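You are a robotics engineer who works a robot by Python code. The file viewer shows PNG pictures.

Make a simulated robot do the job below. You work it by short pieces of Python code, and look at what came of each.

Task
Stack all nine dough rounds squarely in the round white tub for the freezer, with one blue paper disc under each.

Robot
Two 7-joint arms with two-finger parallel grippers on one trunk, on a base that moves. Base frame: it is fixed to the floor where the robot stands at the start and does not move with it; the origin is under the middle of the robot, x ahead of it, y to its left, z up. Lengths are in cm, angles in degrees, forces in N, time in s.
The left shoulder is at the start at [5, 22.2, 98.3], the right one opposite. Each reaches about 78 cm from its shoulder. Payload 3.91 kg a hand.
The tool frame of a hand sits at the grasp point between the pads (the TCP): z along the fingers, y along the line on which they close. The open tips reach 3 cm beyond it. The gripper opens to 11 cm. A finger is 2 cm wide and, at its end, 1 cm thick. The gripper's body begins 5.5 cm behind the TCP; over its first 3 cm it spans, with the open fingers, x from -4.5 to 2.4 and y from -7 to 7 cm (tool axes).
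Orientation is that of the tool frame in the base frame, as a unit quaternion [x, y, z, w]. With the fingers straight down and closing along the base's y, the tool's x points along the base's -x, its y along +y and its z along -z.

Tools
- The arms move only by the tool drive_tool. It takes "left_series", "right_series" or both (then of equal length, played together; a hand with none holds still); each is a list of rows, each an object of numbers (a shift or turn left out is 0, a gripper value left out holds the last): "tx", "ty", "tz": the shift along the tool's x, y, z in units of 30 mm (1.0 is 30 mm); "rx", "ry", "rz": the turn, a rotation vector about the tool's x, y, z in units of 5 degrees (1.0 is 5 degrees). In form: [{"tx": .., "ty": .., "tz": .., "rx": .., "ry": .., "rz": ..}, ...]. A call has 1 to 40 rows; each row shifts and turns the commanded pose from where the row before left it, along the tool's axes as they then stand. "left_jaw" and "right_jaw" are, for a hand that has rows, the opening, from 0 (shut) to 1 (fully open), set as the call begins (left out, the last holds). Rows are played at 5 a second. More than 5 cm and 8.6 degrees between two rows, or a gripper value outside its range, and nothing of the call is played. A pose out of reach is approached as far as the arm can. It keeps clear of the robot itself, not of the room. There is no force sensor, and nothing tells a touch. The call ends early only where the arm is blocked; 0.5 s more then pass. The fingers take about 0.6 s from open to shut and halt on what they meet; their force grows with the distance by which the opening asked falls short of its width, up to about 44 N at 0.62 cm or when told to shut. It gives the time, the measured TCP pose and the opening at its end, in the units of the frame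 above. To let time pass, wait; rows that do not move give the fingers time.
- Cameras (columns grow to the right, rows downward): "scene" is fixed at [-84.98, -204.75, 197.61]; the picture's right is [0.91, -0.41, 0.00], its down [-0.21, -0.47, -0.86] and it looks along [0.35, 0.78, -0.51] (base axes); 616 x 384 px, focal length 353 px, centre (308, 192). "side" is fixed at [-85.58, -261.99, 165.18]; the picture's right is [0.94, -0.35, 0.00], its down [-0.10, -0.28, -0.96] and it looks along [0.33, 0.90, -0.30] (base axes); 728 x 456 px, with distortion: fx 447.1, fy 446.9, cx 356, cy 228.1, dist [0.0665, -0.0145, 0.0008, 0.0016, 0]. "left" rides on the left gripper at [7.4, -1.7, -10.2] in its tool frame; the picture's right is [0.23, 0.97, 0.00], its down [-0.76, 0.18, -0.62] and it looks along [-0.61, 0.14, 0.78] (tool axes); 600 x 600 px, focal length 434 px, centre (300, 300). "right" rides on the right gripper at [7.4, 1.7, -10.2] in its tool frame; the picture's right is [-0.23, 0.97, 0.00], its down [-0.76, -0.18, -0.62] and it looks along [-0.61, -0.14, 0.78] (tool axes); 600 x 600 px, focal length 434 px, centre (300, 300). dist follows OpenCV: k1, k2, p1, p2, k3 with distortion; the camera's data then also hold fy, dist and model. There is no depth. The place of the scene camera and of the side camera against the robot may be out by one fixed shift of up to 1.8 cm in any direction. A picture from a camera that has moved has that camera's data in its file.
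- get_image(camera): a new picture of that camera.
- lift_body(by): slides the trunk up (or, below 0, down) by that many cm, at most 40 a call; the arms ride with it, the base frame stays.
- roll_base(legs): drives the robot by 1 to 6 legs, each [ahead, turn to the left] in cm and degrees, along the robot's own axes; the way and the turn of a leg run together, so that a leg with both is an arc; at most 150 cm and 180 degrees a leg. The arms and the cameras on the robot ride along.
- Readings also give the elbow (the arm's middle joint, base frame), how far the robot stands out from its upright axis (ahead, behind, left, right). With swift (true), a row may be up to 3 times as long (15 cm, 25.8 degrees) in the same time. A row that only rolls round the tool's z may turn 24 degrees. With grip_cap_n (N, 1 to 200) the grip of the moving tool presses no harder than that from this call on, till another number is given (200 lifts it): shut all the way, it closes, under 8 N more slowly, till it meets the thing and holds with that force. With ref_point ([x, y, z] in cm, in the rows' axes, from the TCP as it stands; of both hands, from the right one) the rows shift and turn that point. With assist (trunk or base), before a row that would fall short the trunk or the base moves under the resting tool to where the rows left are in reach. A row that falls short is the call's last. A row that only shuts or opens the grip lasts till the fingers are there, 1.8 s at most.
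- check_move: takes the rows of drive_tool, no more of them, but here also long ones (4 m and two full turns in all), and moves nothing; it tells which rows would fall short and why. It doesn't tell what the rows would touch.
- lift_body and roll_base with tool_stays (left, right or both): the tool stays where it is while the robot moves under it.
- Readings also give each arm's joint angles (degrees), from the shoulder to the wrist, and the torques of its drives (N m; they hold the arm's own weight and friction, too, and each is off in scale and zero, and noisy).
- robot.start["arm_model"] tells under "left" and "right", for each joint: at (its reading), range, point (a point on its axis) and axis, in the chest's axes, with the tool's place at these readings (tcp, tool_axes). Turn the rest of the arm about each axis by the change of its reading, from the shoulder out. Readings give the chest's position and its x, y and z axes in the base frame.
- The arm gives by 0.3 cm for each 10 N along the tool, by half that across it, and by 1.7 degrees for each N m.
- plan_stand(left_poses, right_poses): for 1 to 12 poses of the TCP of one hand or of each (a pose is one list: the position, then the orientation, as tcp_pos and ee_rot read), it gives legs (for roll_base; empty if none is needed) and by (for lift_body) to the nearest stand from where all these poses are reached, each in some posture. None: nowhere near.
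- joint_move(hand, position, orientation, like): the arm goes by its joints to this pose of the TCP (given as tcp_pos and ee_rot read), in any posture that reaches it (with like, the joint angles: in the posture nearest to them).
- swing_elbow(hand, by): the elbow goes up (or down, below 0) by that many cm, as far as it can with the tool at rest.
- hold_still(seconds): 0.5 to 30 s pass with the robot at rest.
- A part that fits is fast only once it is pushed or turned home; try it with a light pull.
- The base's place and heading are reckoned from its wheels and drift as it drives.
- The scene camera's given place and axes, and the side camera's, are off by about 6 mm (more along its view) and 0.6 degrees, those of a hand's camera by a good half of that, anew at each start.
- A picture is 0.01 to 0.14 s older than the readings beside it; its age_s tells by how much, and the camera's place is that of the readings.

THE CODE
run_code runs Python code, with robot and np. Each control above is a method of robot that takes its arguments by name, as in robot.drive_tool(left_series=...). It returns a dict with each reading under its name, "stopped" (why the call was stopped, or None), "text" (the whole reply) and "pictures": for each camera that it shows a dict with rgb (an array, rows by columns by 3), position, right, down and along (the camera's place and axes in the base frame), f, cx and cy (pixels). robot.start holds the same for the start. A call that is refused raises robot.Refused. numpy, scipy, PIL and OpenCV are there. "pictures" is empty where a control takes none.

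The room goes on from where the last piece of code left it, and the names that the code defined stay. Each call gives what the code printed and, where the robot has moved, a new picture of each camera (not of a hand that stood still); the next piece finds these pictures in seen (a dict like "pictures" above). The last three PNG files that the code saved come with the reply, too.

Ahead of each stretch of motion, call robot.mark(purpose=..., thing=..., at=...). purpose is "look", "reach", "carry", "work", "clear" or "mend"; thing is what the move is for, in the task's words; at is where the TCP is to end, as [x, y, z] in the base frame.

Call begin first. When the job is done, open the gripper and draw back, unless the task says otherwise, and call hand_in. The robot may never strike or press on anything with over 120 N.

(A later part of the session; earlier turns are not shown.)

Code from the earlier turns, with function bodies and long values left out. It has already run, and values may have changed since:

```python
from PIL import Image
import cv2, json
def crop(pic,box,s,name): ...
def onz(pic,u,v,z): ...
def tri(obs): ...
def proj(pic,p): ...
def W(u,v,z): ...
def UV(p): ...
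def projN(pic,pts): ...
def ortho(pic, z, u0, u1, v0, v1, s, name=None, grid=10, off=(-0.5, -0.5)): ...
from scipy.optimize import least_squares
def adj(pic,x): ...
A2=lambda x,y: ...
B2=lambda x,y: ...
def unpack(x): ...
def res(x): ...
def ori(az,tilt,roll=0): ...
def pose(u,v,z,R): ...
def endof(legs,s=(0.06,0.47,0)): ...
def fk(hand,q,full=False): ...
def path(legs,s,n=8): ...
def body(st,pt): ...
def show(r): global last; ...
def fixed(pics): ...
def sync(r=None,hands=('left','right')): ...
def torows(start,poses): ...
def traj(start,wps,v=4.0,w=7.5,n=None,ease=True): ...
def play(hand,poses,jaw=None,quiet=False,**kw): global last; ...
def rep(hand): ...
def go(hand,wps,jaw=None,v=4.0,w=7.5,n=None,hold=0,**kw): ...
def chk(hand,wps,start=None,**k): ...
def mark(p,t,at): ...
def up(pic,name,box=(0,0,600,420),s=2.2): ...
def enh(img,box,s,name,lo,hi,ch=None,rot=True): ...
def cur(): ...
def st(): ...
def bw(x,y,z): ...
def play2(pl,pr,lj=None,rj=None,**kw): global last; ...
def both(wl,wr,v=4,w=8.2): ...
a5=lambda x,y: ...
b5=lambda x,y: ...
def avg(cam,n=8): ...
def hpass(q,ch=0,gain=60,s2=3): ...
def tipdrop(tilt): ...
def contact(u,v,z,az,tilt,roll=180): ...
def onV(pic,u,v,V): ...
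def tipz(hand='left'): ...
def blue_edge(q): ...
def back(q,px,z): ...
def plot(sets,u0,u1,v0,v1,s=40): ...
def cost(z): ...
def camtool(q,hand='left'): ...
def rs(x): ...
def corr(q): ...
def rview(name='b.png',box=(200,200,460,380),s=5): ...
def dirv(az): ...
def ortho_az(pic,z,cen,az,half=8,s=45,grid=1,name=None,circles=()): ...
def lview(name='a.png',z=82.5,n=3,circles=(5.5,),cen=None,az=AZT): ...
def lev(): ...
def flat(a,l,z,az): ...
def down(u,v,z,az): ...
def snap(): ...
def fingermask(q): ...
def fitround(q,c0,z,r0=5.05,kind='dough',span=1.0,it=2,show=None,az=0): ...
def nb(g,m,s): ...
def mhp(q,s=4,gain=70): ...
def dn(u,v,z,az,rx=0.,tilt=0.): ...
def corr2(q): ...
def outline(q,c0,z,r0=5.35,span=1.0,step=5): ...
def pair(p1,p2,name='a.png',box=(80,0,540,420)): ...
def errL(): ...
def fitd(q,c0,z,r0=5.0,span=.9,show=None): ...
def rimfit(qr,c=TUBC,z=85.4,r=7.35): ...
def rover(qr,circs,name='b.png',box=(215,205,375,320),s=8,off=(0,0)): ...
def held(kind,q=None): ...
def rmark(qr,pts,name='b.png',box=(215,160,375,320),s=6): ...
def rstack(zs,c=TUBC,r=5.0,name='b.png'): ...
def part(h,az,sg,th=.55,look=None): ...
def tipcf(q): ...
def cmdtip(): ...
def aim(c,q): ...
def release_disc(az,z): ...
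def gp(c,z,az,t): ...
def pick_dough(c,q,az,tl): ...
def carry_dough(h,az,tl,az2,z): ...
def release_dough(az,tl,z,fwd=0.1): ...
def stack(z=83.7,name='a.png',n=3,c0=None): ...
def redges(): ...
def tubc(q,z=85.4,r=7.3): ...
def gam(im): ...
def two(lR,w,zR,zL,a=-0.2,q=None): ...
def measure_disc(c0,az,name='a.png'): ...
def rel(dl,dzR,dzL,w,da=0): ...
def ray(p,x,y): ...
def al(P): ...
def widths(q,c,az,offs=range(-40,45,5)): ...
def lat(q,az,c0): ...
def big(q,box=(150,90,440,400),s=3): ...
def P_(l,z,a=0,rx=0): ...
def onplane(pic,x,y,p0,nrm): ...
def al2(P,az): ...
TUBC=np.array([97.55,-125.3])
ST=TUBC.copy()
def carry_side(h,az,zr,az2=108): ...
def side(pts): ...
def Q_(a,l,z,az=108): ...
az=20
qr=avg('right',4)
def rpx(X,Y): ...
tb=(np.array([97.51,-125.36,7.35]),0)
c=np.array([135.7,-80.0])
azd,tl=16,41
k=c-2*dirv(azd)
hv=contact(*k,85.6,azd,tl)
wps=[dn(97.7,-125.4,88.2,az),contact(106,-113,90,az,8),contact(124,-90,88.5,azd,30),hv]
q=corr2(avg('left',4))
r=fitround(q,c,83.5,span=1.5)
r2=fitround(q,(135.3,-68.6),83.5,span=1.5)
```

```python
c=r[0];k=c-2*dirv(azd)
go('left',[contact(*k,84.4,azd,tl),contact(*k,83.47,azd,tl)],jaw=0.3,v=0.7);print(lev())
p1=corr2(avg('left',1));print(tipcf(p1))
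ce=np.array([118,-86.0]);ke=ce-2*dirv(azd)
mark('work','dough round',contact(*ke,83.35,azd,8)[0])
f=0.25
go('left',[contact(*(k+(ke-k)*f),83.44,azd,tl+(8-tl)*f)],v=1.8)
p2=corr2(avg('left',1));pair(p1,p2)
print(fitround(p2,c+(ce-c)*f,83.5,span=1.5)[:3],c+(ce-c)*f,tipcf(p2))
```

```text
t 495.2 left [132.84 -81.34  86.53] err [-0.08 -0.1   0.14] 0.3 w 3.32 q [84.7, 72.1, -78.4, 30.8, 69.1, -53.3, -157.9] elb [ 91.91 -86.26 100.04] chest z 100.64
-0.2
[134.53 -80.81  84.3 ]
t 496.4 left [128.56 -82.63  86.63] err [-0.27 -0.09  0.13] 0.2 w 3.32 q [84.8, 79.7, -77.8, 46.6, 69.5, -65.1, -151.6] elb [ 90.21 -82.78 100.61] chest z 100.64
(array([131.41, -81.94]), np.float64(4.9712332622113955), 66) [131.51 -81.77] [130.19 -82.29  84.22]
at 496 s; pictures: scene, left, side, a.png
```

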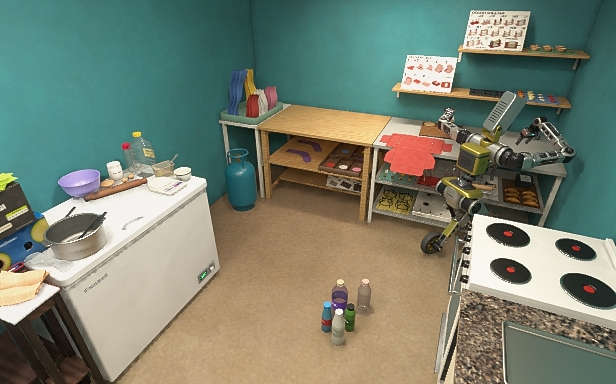

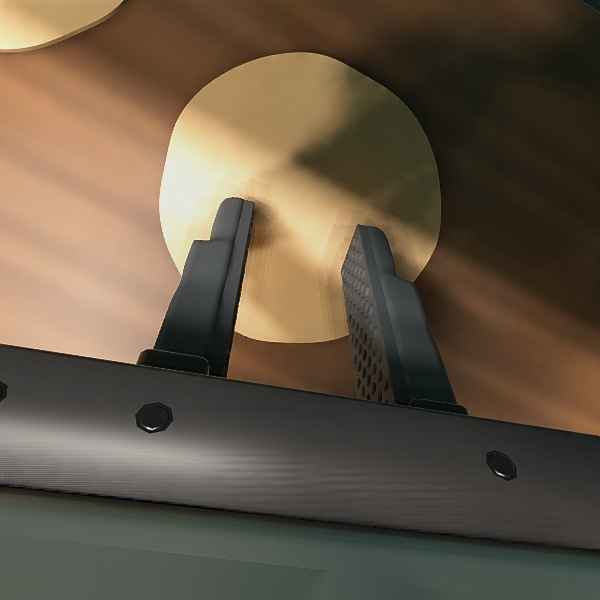

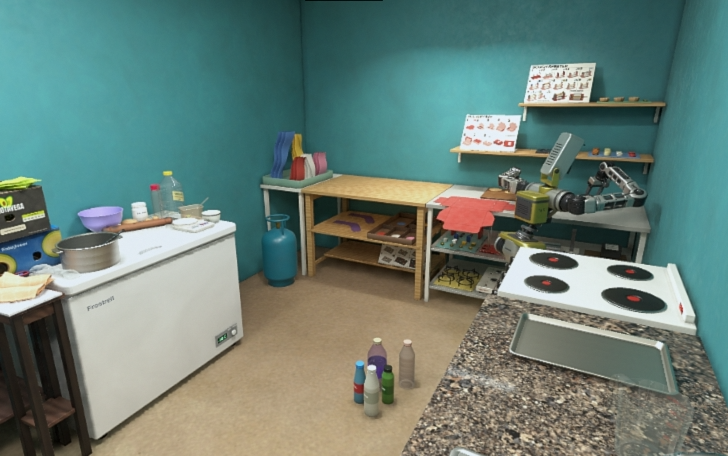

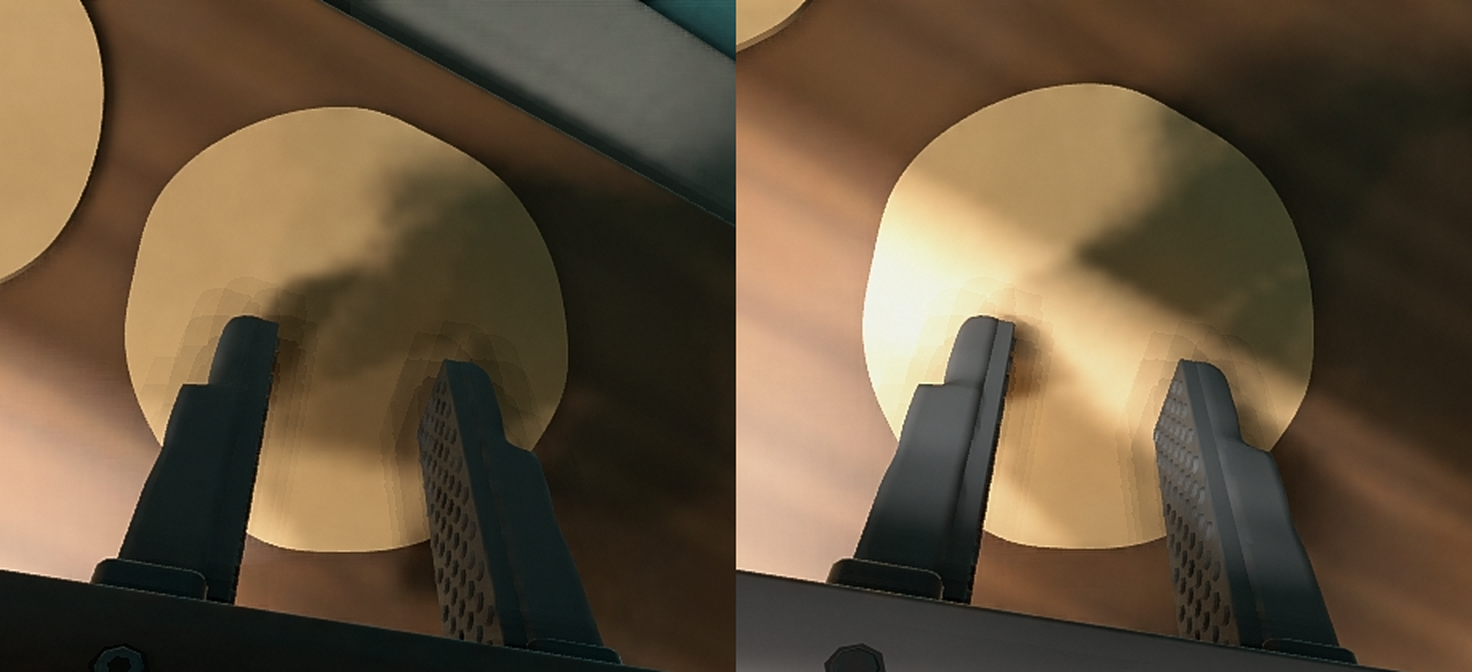

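```python
go('left',[contact(*(k+(ke-k)*ff),83.42-0.05*ff,azd,tl+(8-tl)*ff) for ff in (0.5,0.75,1.0)],v=2.2)
p1=corr2(avg('left',1));r=fitround(p1,ce,83.5,span=1.5);print(r[:3])
az=19;c0=r[0]
mark('reach','dough round',dn(*c0,83.2,az)[0])
go('left',[contact(*ke,84.6,azd,7)],v=1.5,quiet=True)
go('left',[dn(*c0,85.6,az)],jaw=1.0,v=1.0)
q=corr2(avg('left',4));r=fitround(q,c0,83.5);c=r[0];print(r[:3],tipcf(q))
E=r[3];x=(E-c)@dirv(az+90);y=(E-c)@dirv(az);m=np.abs(y)<1.5;print(x[m].max(),x[m].min())
pair(p1,q)
```

```text
t 498.0 left [116.62 -86.52  86.65] err [-0.01 -0.13  0.17] 0.5 w 3.32 q [84.2, 90.1, -74.5, 69.3, 81.3, -92.5, -142.7] elb [ 86.94 -78.45 101.26] chest z 100.64
(array([117.99, -85.91]), np.float64(4.9417904976560285), 66)
t 499.5 left [118.03 -86.01  88.76] err [ 0.03 -0.1   0.16] 0.2 w 10.98 q [89.1, 79.7, -70.6, 49.0, 77.4, -104.0, -150.2] elb [ 89.94 -82.73 101.15] chest z 100.64
(array([117.87, -86.  ]), np.float64(5.009520515748785), 90) [117.91 -85.88  85.96]
4.953787212937397 -5.108637001694455
at 499 s; pictures: scene, left, side, a.png
```

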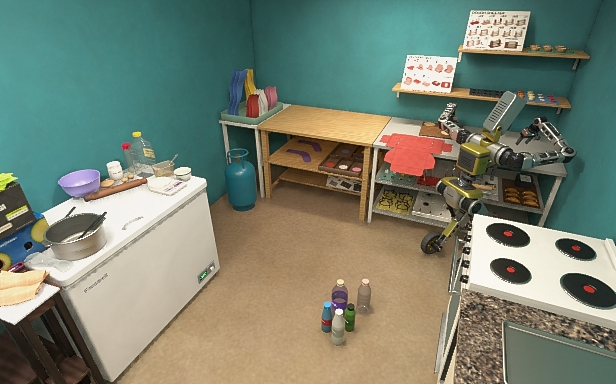

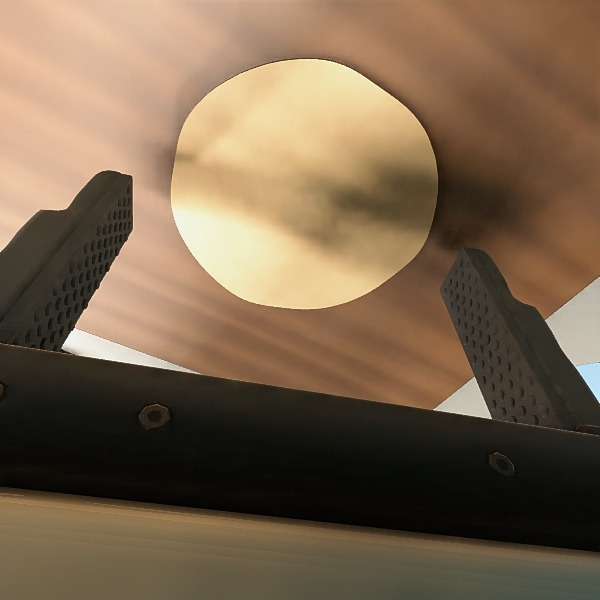

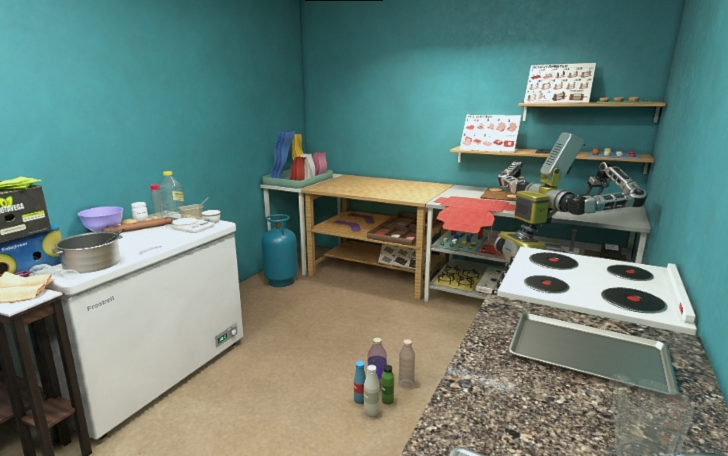

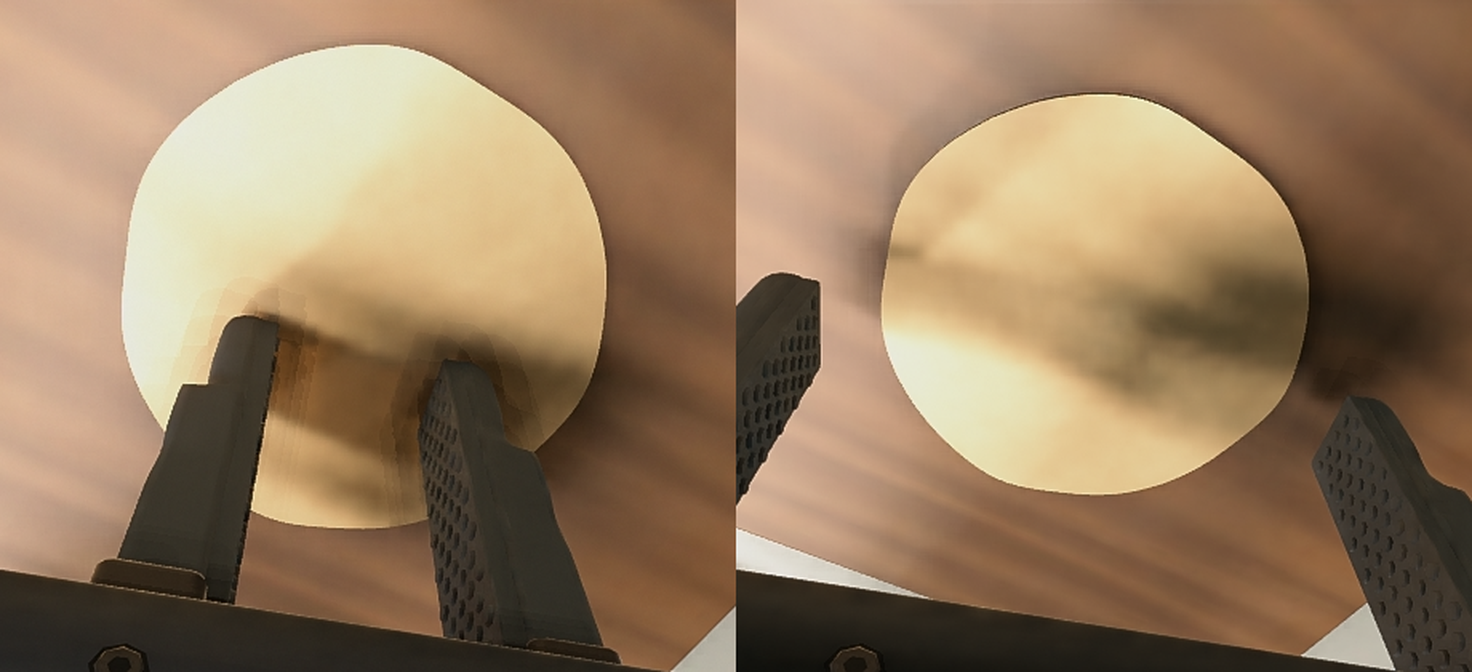

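```python
c=c+dirv(az+90)*(-0.07)
h=aim(c,q);g=dn(*h,83.17,az)
go('left',[dn(*h,84.3,az),g],v=1.6);print('lev',lev())
p1=avg('left',1)
go('left',[g],jaw=0.62)
p2=avg('left',1);pair(p1,p2)
```

```text
t 500.3 left [117.91 -86.17  86.37] err [-0.05 -0.08  0.2 ] 0.0 w 10.98 q [84.6, 81.2, -71.4, 51.4, 81.0, -99.9, -148.8] elb [ 89.76 -82.13 100.5 ] chest z 100.65
lev 0.0
t 501.0 left [117.92 -86.2   86.37] err [-0.05 -0.11  0.2 ] 0.1 w 6.79 q [84.7, 81.1, -71.4, 51.2, 81.0, -99.9, -148.7] elb [ 89.75 -82.36 100.95] chest z 100.64
at 501 s; pictures: scene, left, side, a.png
```

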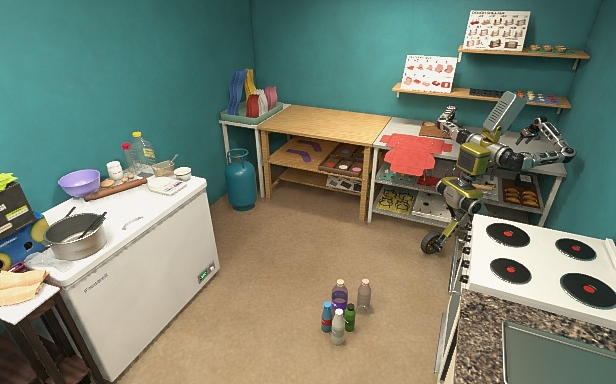

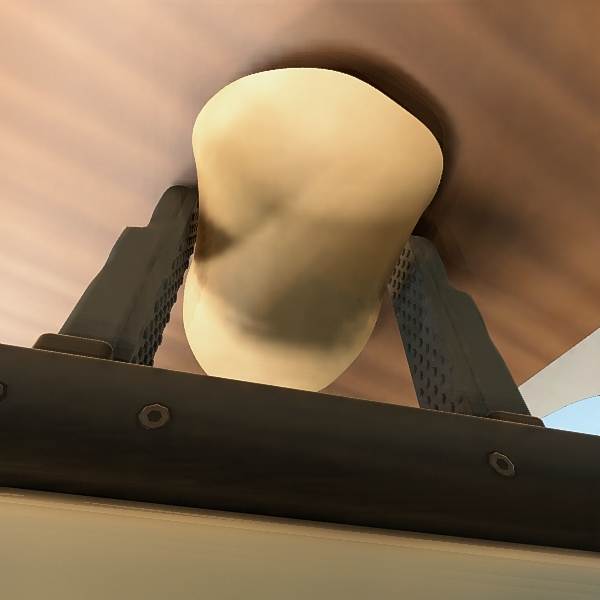

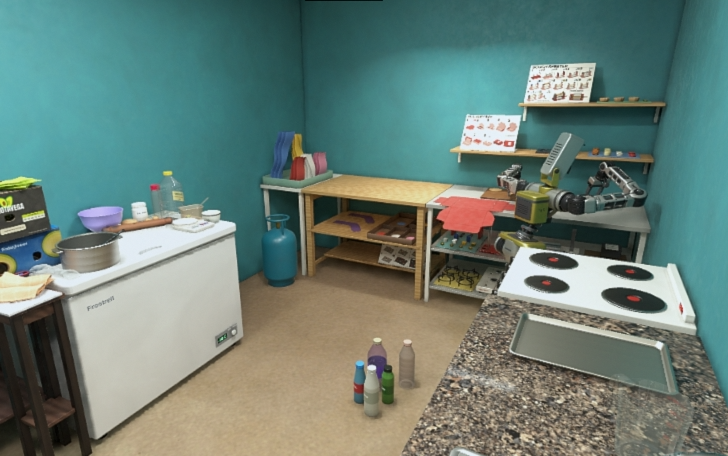

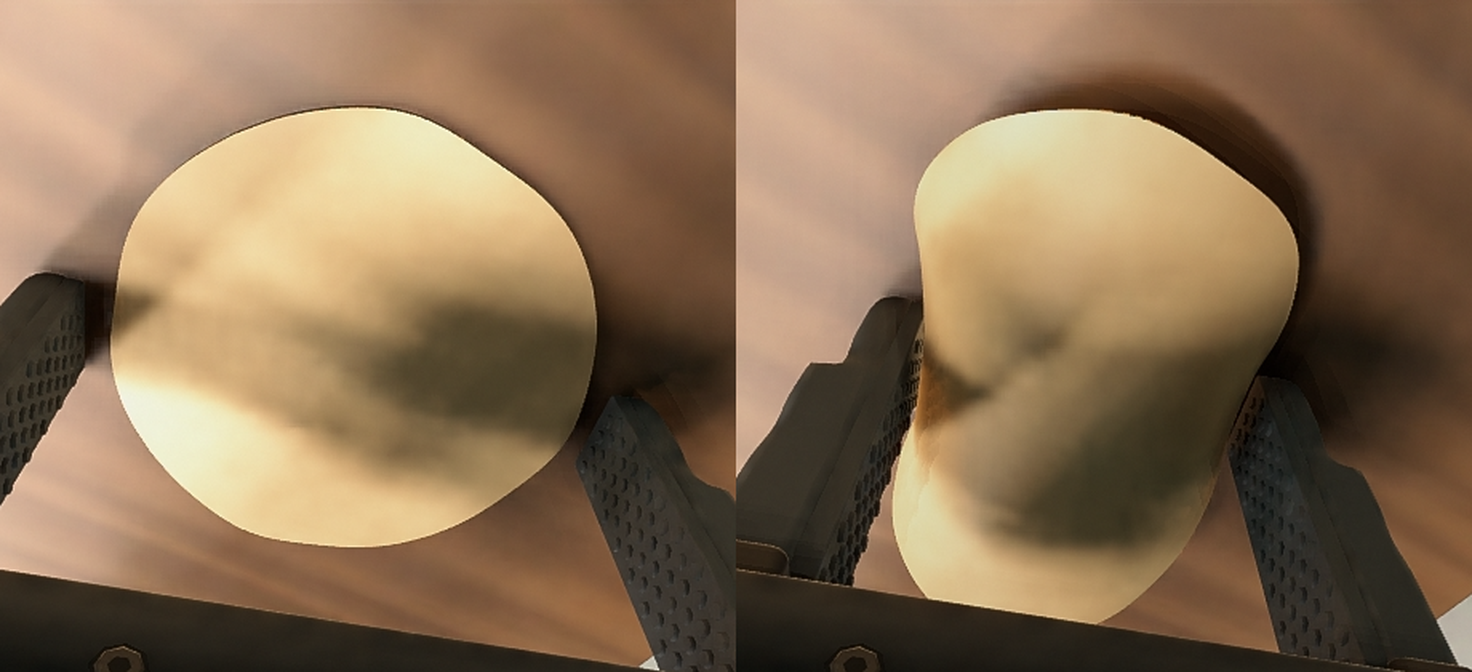

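```python
go('left',[g],jaw=0.18,hold=1)
p1=avg('left',1)
az2=108
q,t,tb,qr=carry_side(h,az,88.1,az2)
pair(p1,q)
```

```text
t 503.2 left [117.87 -86.16  86.37] err [-0.1  -0.07  0.2 ] 0.3 w 1.91 q [84.6, 81.2, -71.3, 51.3, 81.1, -100.0, -148.6] elb [ 89.74 -81.97 100.47] chest z 100.64
t 506.9 left [  97.42 -125.53   91.21] err [-0.18 -0.28  0.11] 0.1 w 1.88 q [95.1, 49.2, -79.2, 94.0, 94.6, -104.3, 16.8] elb [ 94.86 -97.55 102.94] chest z 100.62
[  97.39 -125.43   88.24] (array([  97.5 , -125.43,    7.29]), 61)
at 507 s; pictures: scene, left, side, b.png, a.png
```

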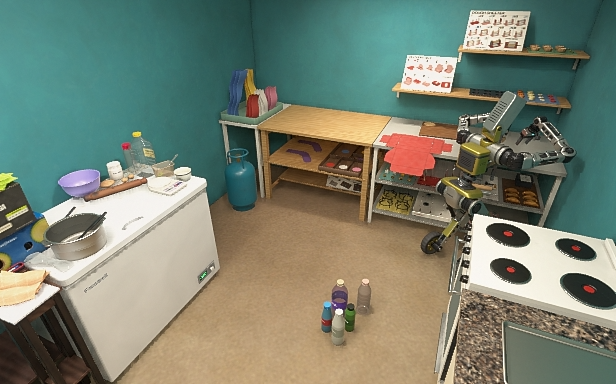

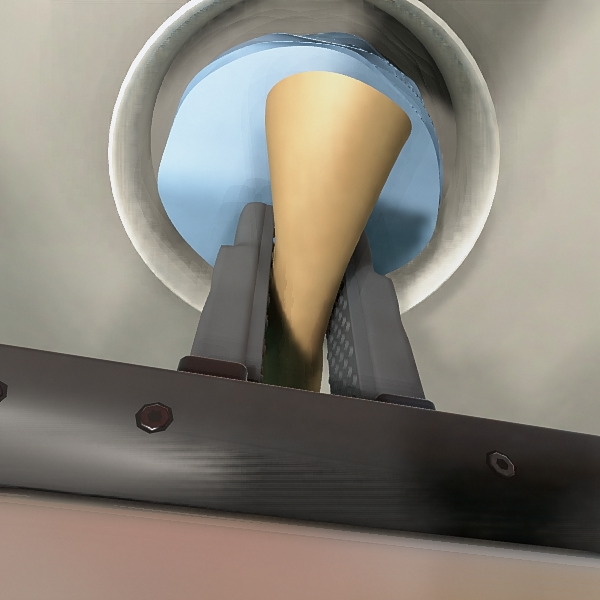

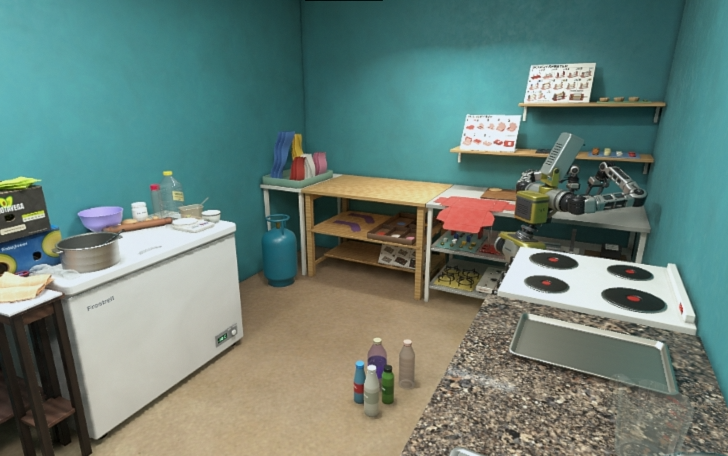

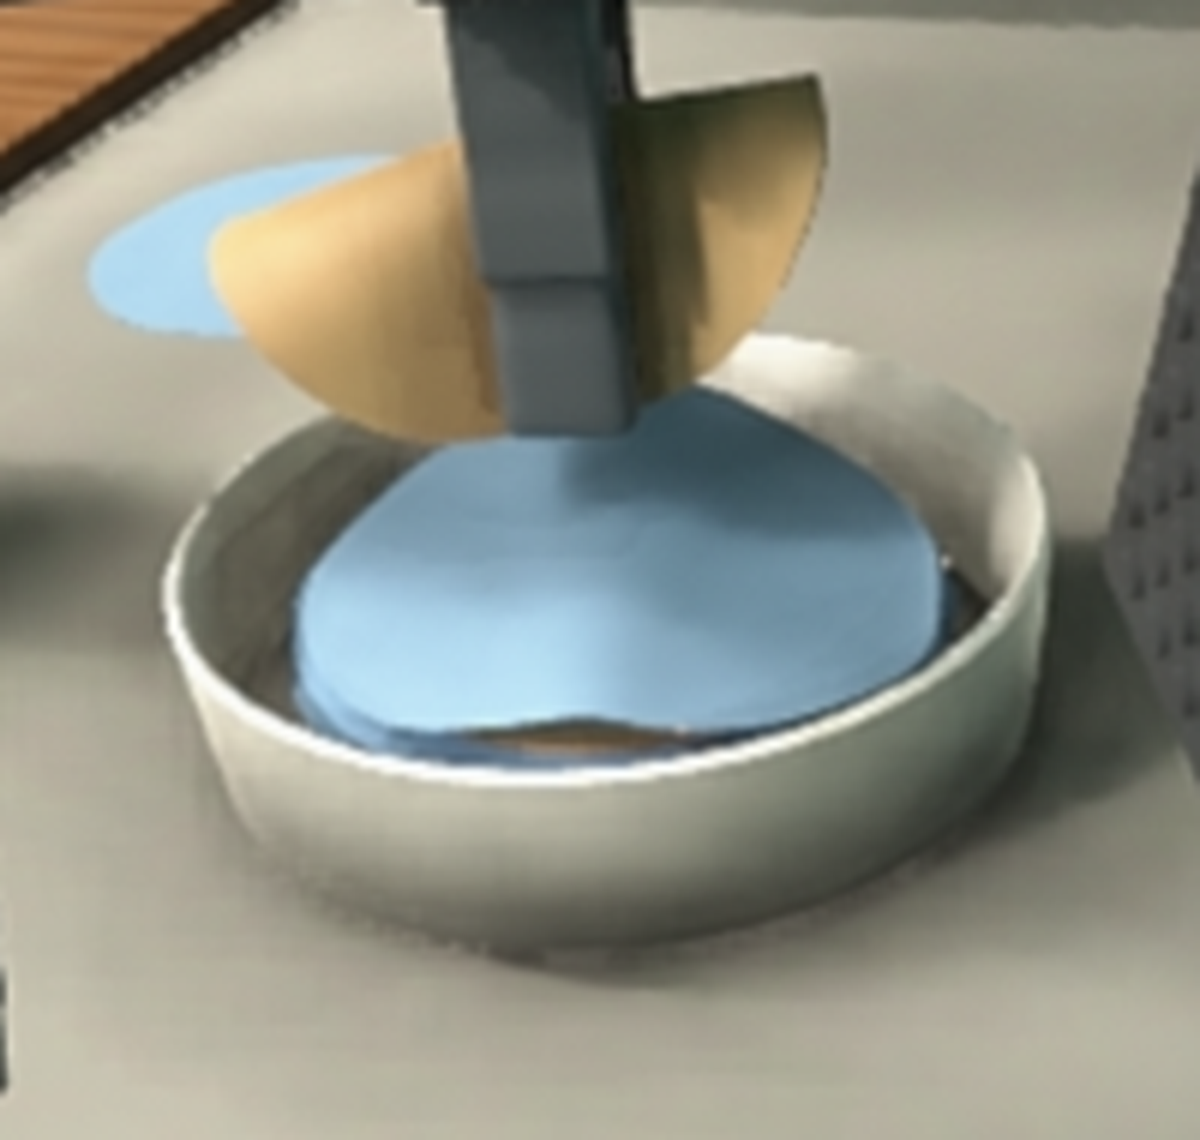

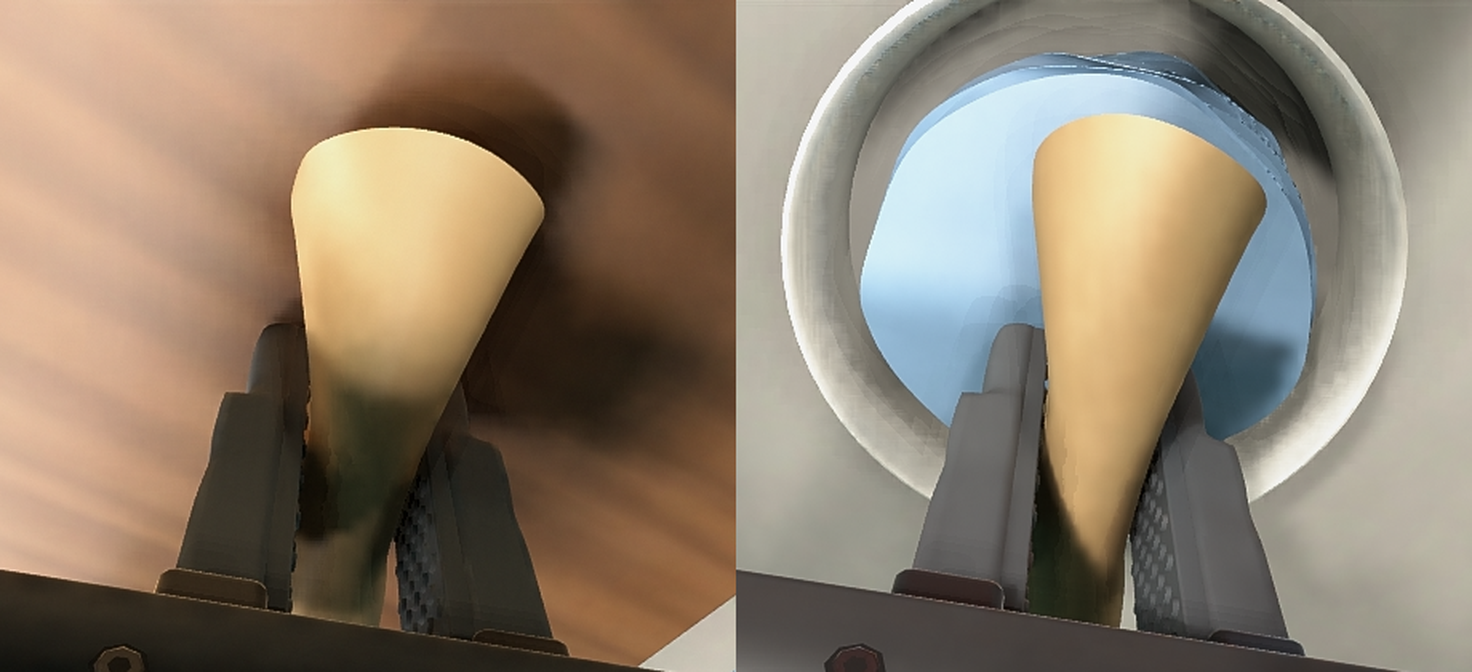

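```python
side({'endL':(212,245),'endR':(818,76),'bottom':(455,443),'mid':(540,120),'tipL':(510,433),'tipR':(632,431)})
print(fitround(q,TUBC,84.8,5.35,'blue',span=.9)[:3])
```

```text
endL [ 5.96  0.11 91.02]
endR [-3.97  0.11 93.36]
bottom [ 2.19  1.11 87.79]
mid [ 0.37  0.11 92.88]
tipL [ 1.03  2.21 88.52]
tipR [-0.89  2.21 88.48]
tips [ 0.03  0.11 88.24]
(array([  97.43, -125.41]), np.float64(5.553873667316255), 60)
at 507 s; pictures: none, as the robot has not moved
```

```python
cm=cmdtip()[:2]-0.38*dirv(az2)-0.08*dirv(az2+90)
g=dn(*cm,87.95,az2)
go('left',[g],v=1,quiet=True)
mark('clear','dough round',g[0])
go('left',[g],jaw=1.0,hold=1)
q,dc=stack(85.2);print(tubc(q))
rstack((85.1,))
Image.fromarray(q['rgb']).save('c.png')
```

```text
t 508.5 left [  97.66 -125.72   91.  ] err [-0.13 -0.13  0.05] 0.2 w 11.01 q [94.9, 48.6, -79.3, 93.0, 94.2, -104.1, 16.1] elb [ 94.88 -97.71 102.69] chest z 100.62
tips [  97.54 -125.69   88.02] dough [-0.75  0.1 ] 4.71 88 paper [-0.46  0.11] 5.35 84
(array([  97.36, -125.31,    7.25]), 73)
at 509 s; pictures: scene, left, side, a.png, b.png, c.png
```

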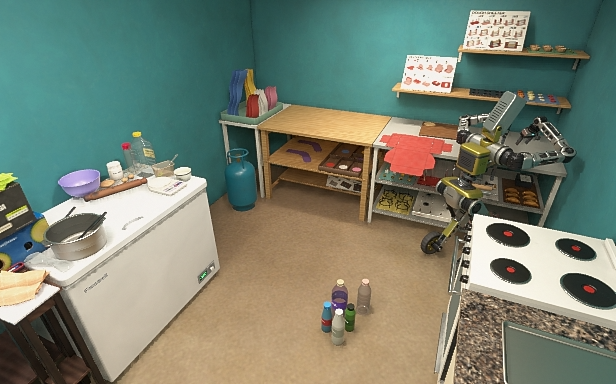

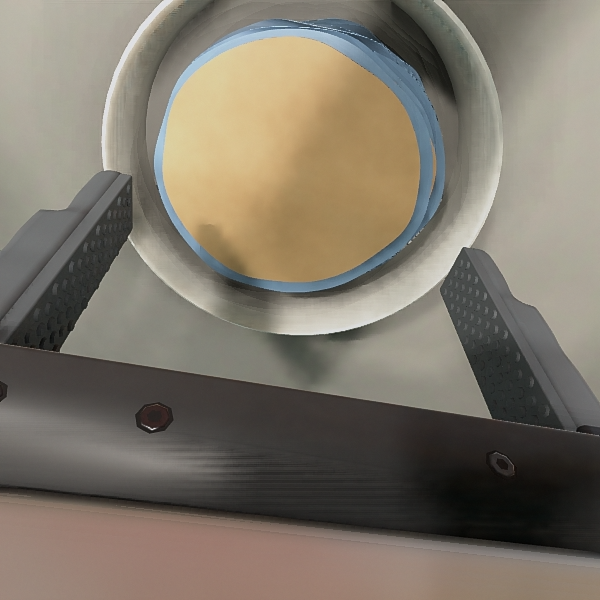

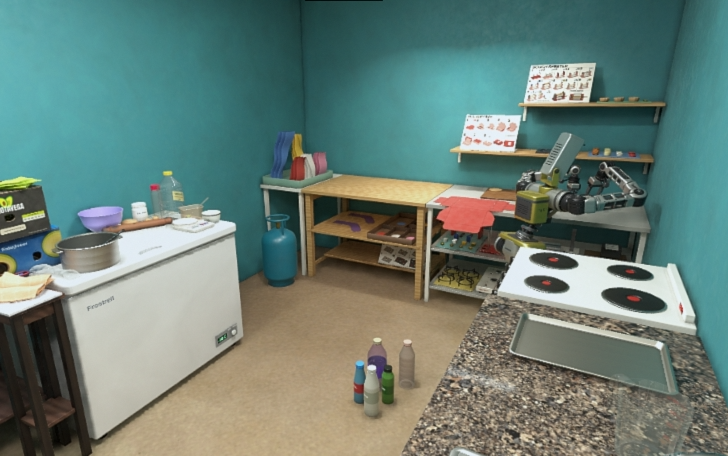

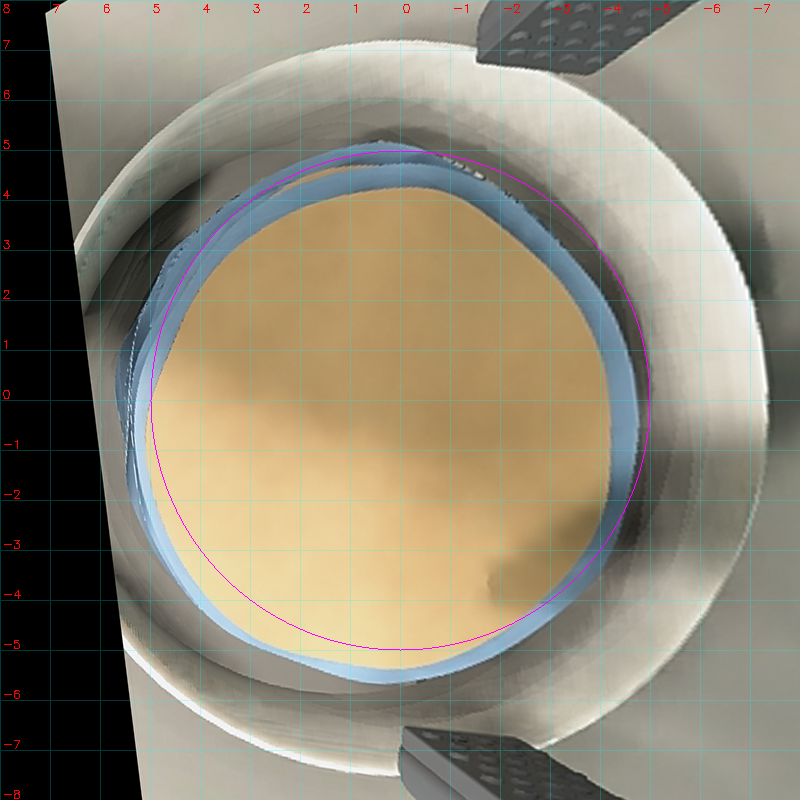

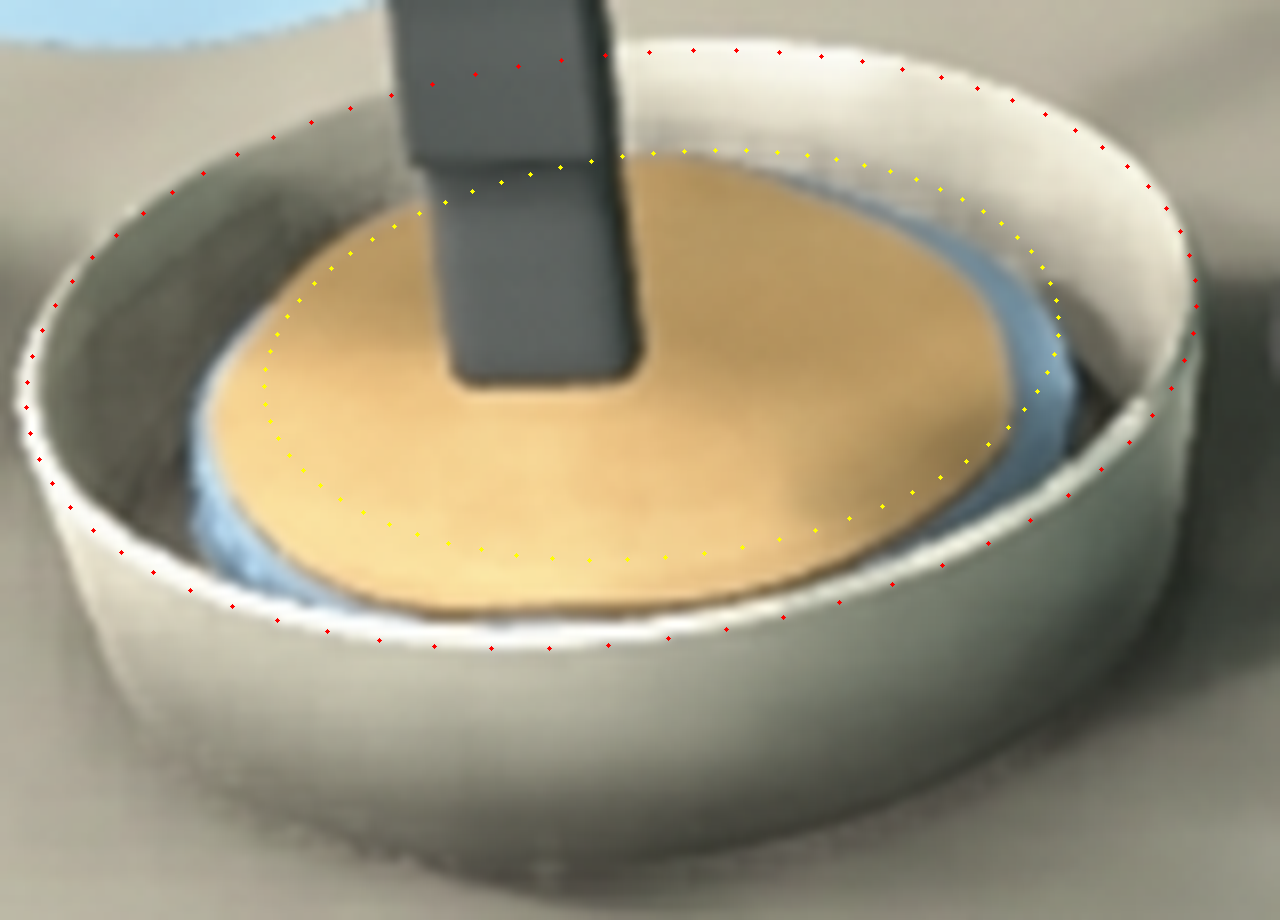

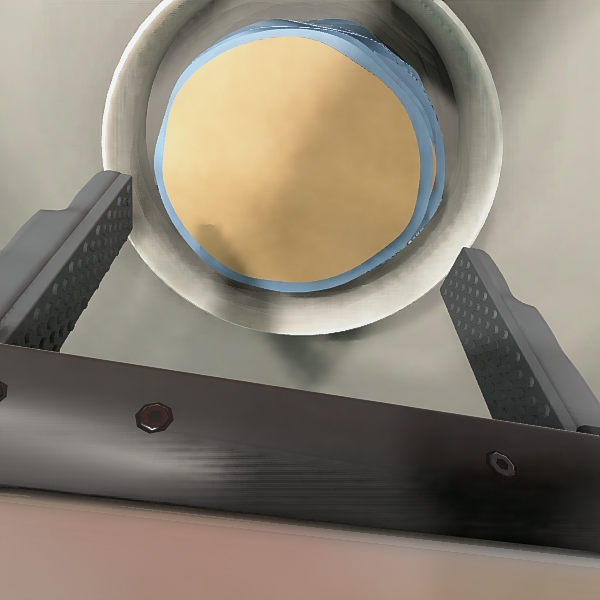

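```python
def edgepx(pic,seed,box=None):
    f=pic['f32'];m=((f[...,0]-f[...,2])/(f[...,0]+f[...,2]+1)>0.17).astype('u1')
    n,lab=cv2.connectedComponents(m);k=lab[seed[1],seed[0]]
    up=cv2.resize(((f[...,0]-f[...,2])/(f[...,0]+f[...,2]+1)).astype('f4'),None,fx=4,fy=4,interpolation=cv2.INTER_CUBIC)
    mm=cv2.resize(cv2.dilate((lab==k).astype('u1'),np.ones((3,3),'u1')),None,fx=4,fy=4,interpolation=cv2.INTER_NEAREST)
    cs,_=cv2.findContours(((up>0.15)&(mm>0)).astype('u1'),cv2.RETR_EXTERNAL,cv2.CHAIN_APPROX_NONE)
    return (max(cs,key=len)[::6,0,:]+.5)/4
def joint(q,qr,sl,sr,z0=84.9,offr=(0,0)):
    EL=edgepx(q,sl);ER=edgepx(qr,sr)+offr
    def pts(pic,E,x):
        o=UV(pic['position']);D=np.array([UV(ray(pic,*e)[0]+ray(pic,*e)[1])-o for e in E]);return o,D
    L=pts(q,EL,0);R=pts(qr,ER,0)
    def res(x):
        out=[]
        for o,D in(L,R):
            n=np.array([-x[4],-x[5],1]);s=((x[:3]-o)@n)/(D@n);P=o+s[:,None]*D;out.append(np.linalg.norm(P-x[:3],axis=1)-x[3])
        return np.r_[out[0],out[1]*1.5,x[4]*3,x[5]*3]
    s=least_squares(res,np.r_[TUBC,z0,4.95,0,0],loss='cauchy',f_scale=.12)
    return s.x
qr=avg('right',4)
for off in [(0,0),(0,-1.3)]:
    print(off,joint(q,qr,(290,150),(300,270),offr=off).round(2))
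for z in (84.4,84.7,85.0): print(z,fitd(q,ST,z,span=1.2)[:3])
```

```text
(0, 0) [  96.9  -125.47   84.94    4.85    0.04    0.09]
(0, -1.3) [  96.93 -125.51   84.79    4.89    0.03    0.09]
84.4 (array([  96.96, -125.5 ]), np.float64(4.950254465260702), 86)
84.7 (array([  96.9 , -125.39]), np.float64(4.859934950569306), 88)
85.0 (array([  96.84, -125.27]), np.float64(4.767906813538098), 88)
at 509 s; pictures: none, as the robot has not moved
```

```python
rc=np.array([96.92,-125.48]);tbc=np.array([97.45,-125.4])
h0=aim(rc,q);dd=(tbc-rc)*1.1
mark('work','dough round',dn(*(h0+dd),84.38,az2)[0])
go('left',[dn(*h0,85.6,az2),dn(*h0,84.38,az2)],jaw=0.14,v=0.9)
p1=corr2(avg('left',2));print(tipcf(p1),fitd(p1,ST,84.7,span=1.2)[:3])
go('left',[dn(*(h0+dd),84.38,az2)],v=0.3)
q=corr2(avg('left',2));print(tipcf(q),fitd(q,ST,84.7,span=1.2)[:3],tubc(q))
pair(p1,q);rstack((84.8,))
```

```text
t 510.0 left [  97.07 -125.4    87.53] err [-0.1  -0.03  0.15] 0.2 w 1.59 q [90.8, 50.3, -80.2, 96.9, 91.9, -100.2, 17.6] elb [ 95.11 -97.1  100.99] chest z 100.63
[  96.85 -125.36   84.65] (array([  96.9 , -125.42]), np.float64(4.876854251132865), 61)
t 510.6 left [  97.6  -125.48   87.63] err [-0.16 -0.19  0.25] 0.2 w 1.58 q [90.8, 50.2, -80.2, 95.6, 91.8, -100.3, 16.4] elb [ 94.89 -97.01 101.31] chest z 100.63
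[  97.4  -125.49   84.65] (array([  97.43, -125.57]), np.float64(4.887353346554992), 61) (array([  97.42, -125.51,    7.3 ]), 60)
at 511 s; pictures: scene, left, side, a.png, b.png
```

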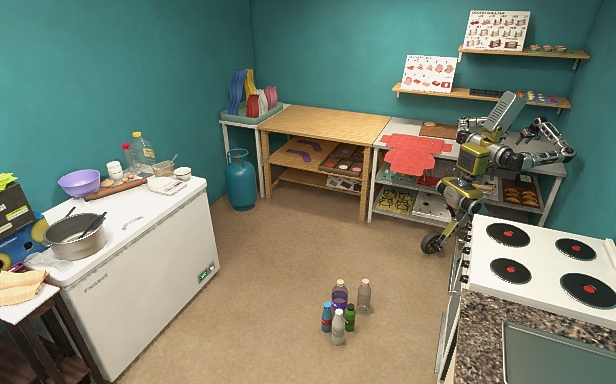

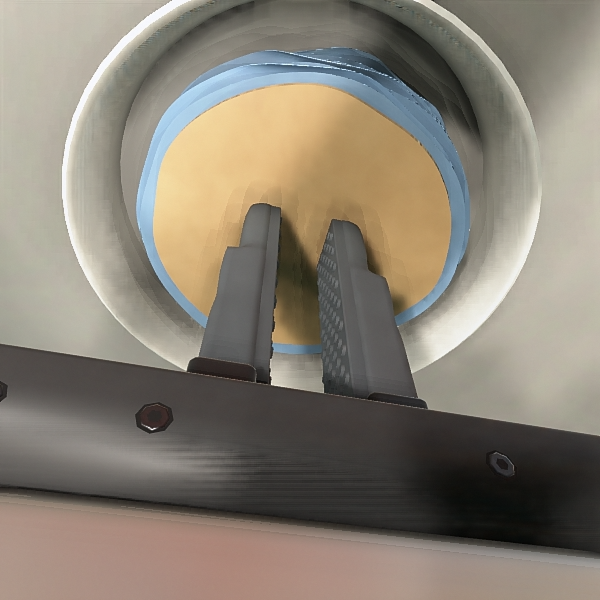

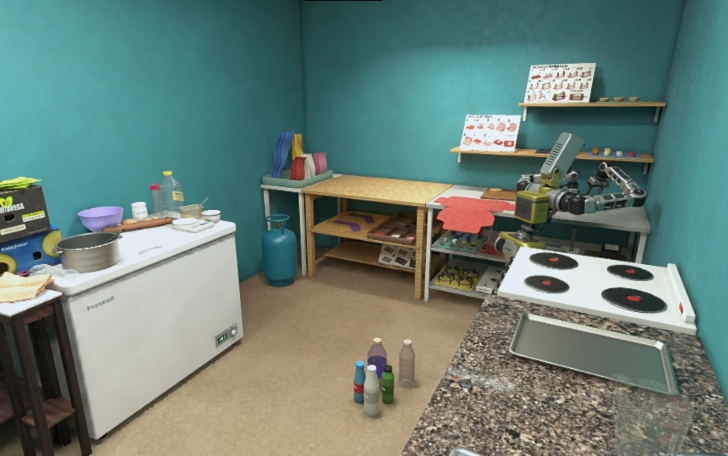

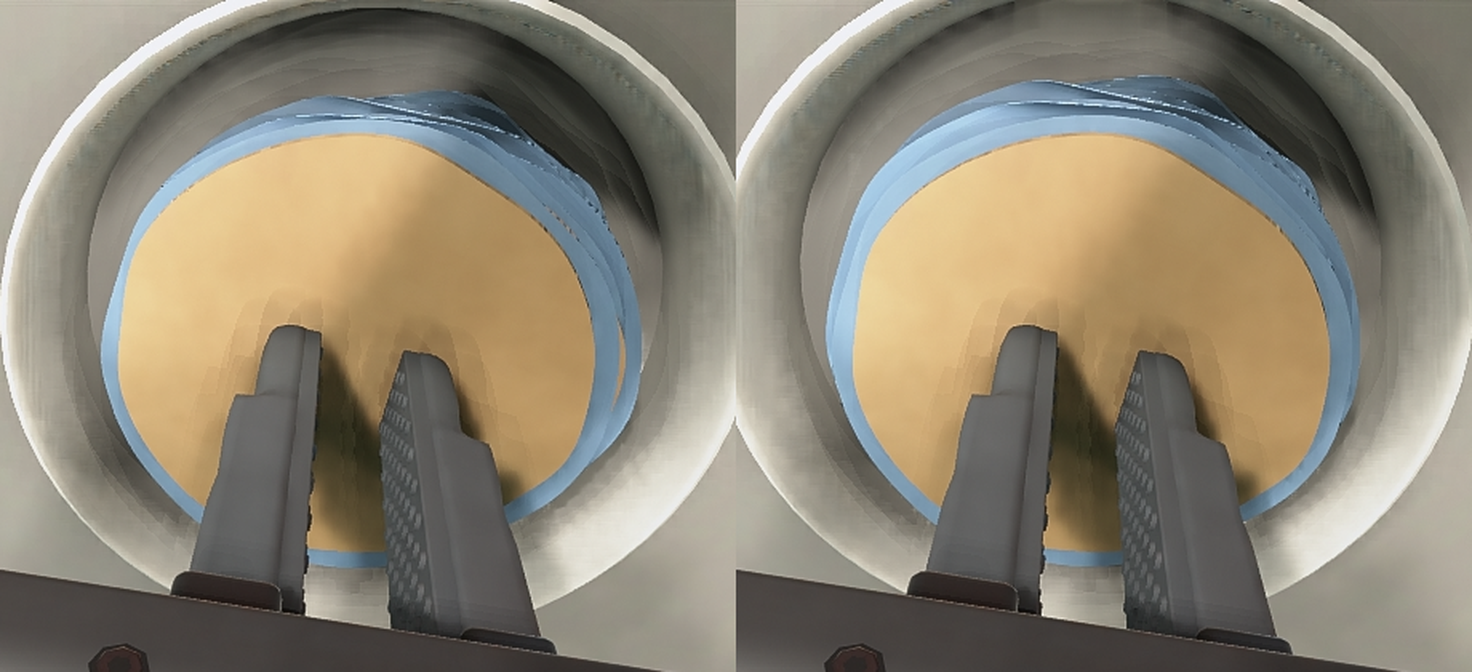

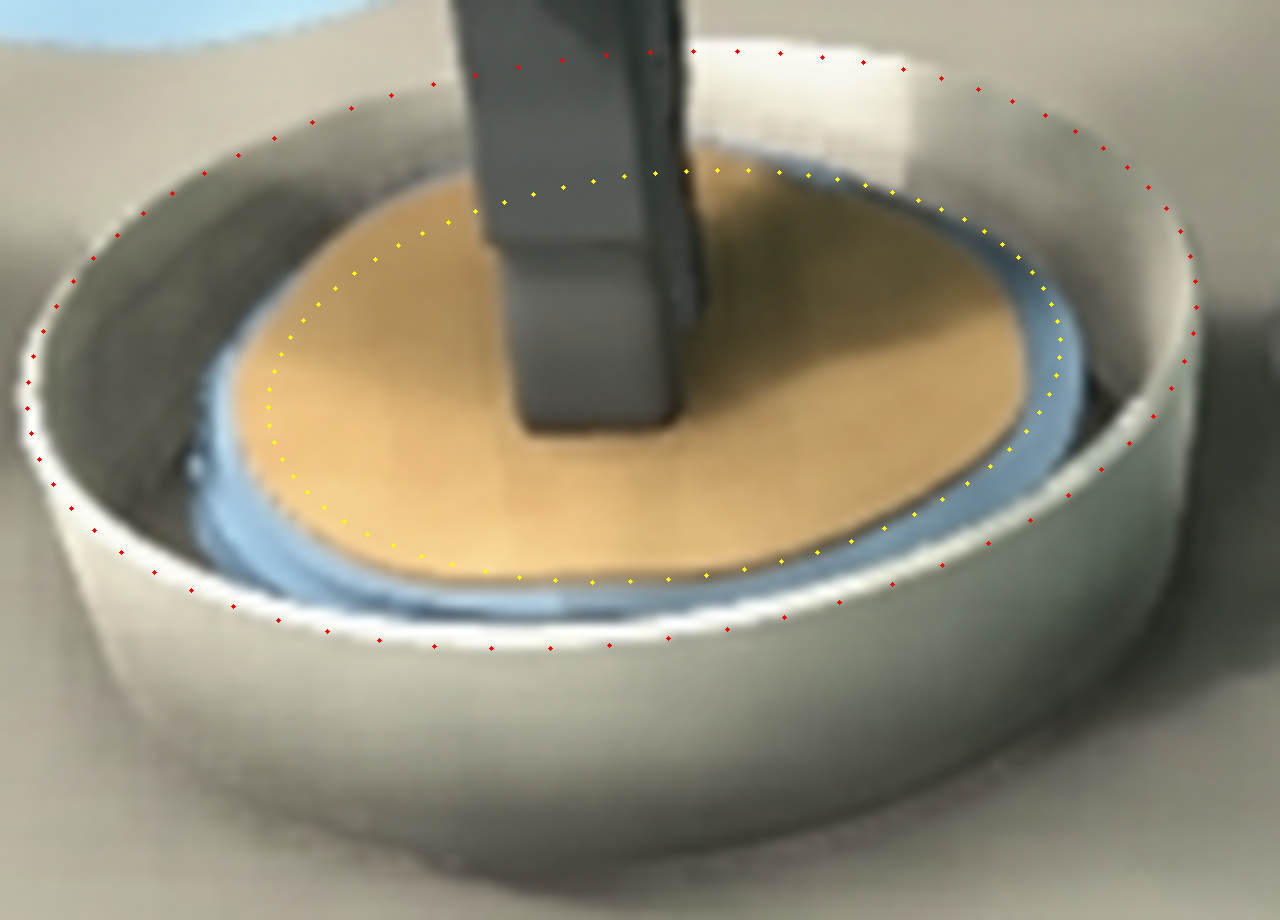

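```python
az=20;c0=np.array([114.25,-109.1]);cm=cmdtip()[:2]
mark('reach','blue paper disc',dn(*c0,81.9,az)[0])
go('left',[dn(*cm,86.4,az2)],v=2,quiet=True)
go('left',[dn(*(cm+[3,3]),88.4,92),dn(*(c0-[4,4]),87.2,44),dn(*c0,84.2,az)],jaw=1.0,v=3.6)
c,q=measure_disc(c0,az)
print([(a,float(b),float(c_)) for a,b,c_ in widths(q,c,az)])
rstack((84.9,))
```

```text
t 514.5 left [ 114.19 -109.29   87.14] err [-0.06 -0.19 -0.06] 0.4 w 10.99 q [91.0, 64.7, -80.6, 69.4, 86.7, -100.0, -112.9] elb [ 93.44 -89.71 101.14] chest z 100.7
fit [ 114.19 -108.95] 5.37 90 width 10.72 grip at [ 114.18 -108.92] tips [ 114.07 -109.2    84.18]
[(-20, 10.79, -0.08), (-15, 10.78, -0.12), (-10, 10.76, -0.16), (-5, 10.77, -0.16), (0, 10.8, -0.12), (5, 10.78, -0.08), (10, 10.75, -0.04), (15, 10.74, -0.02), (20, 10.74, -0.0), (25, 10.75, -0.01), (30, 10.73, -0.02), (35, 10.73, -0.02), (40, 10.73, -0.02), (45, 10.74, -0.02), (50, 10.75, -0.01), (55, 10.76, 0.01), (60, 10.76, 0.04)]
at 514 s; pictures: scene, left, side, a.png, b.png
```

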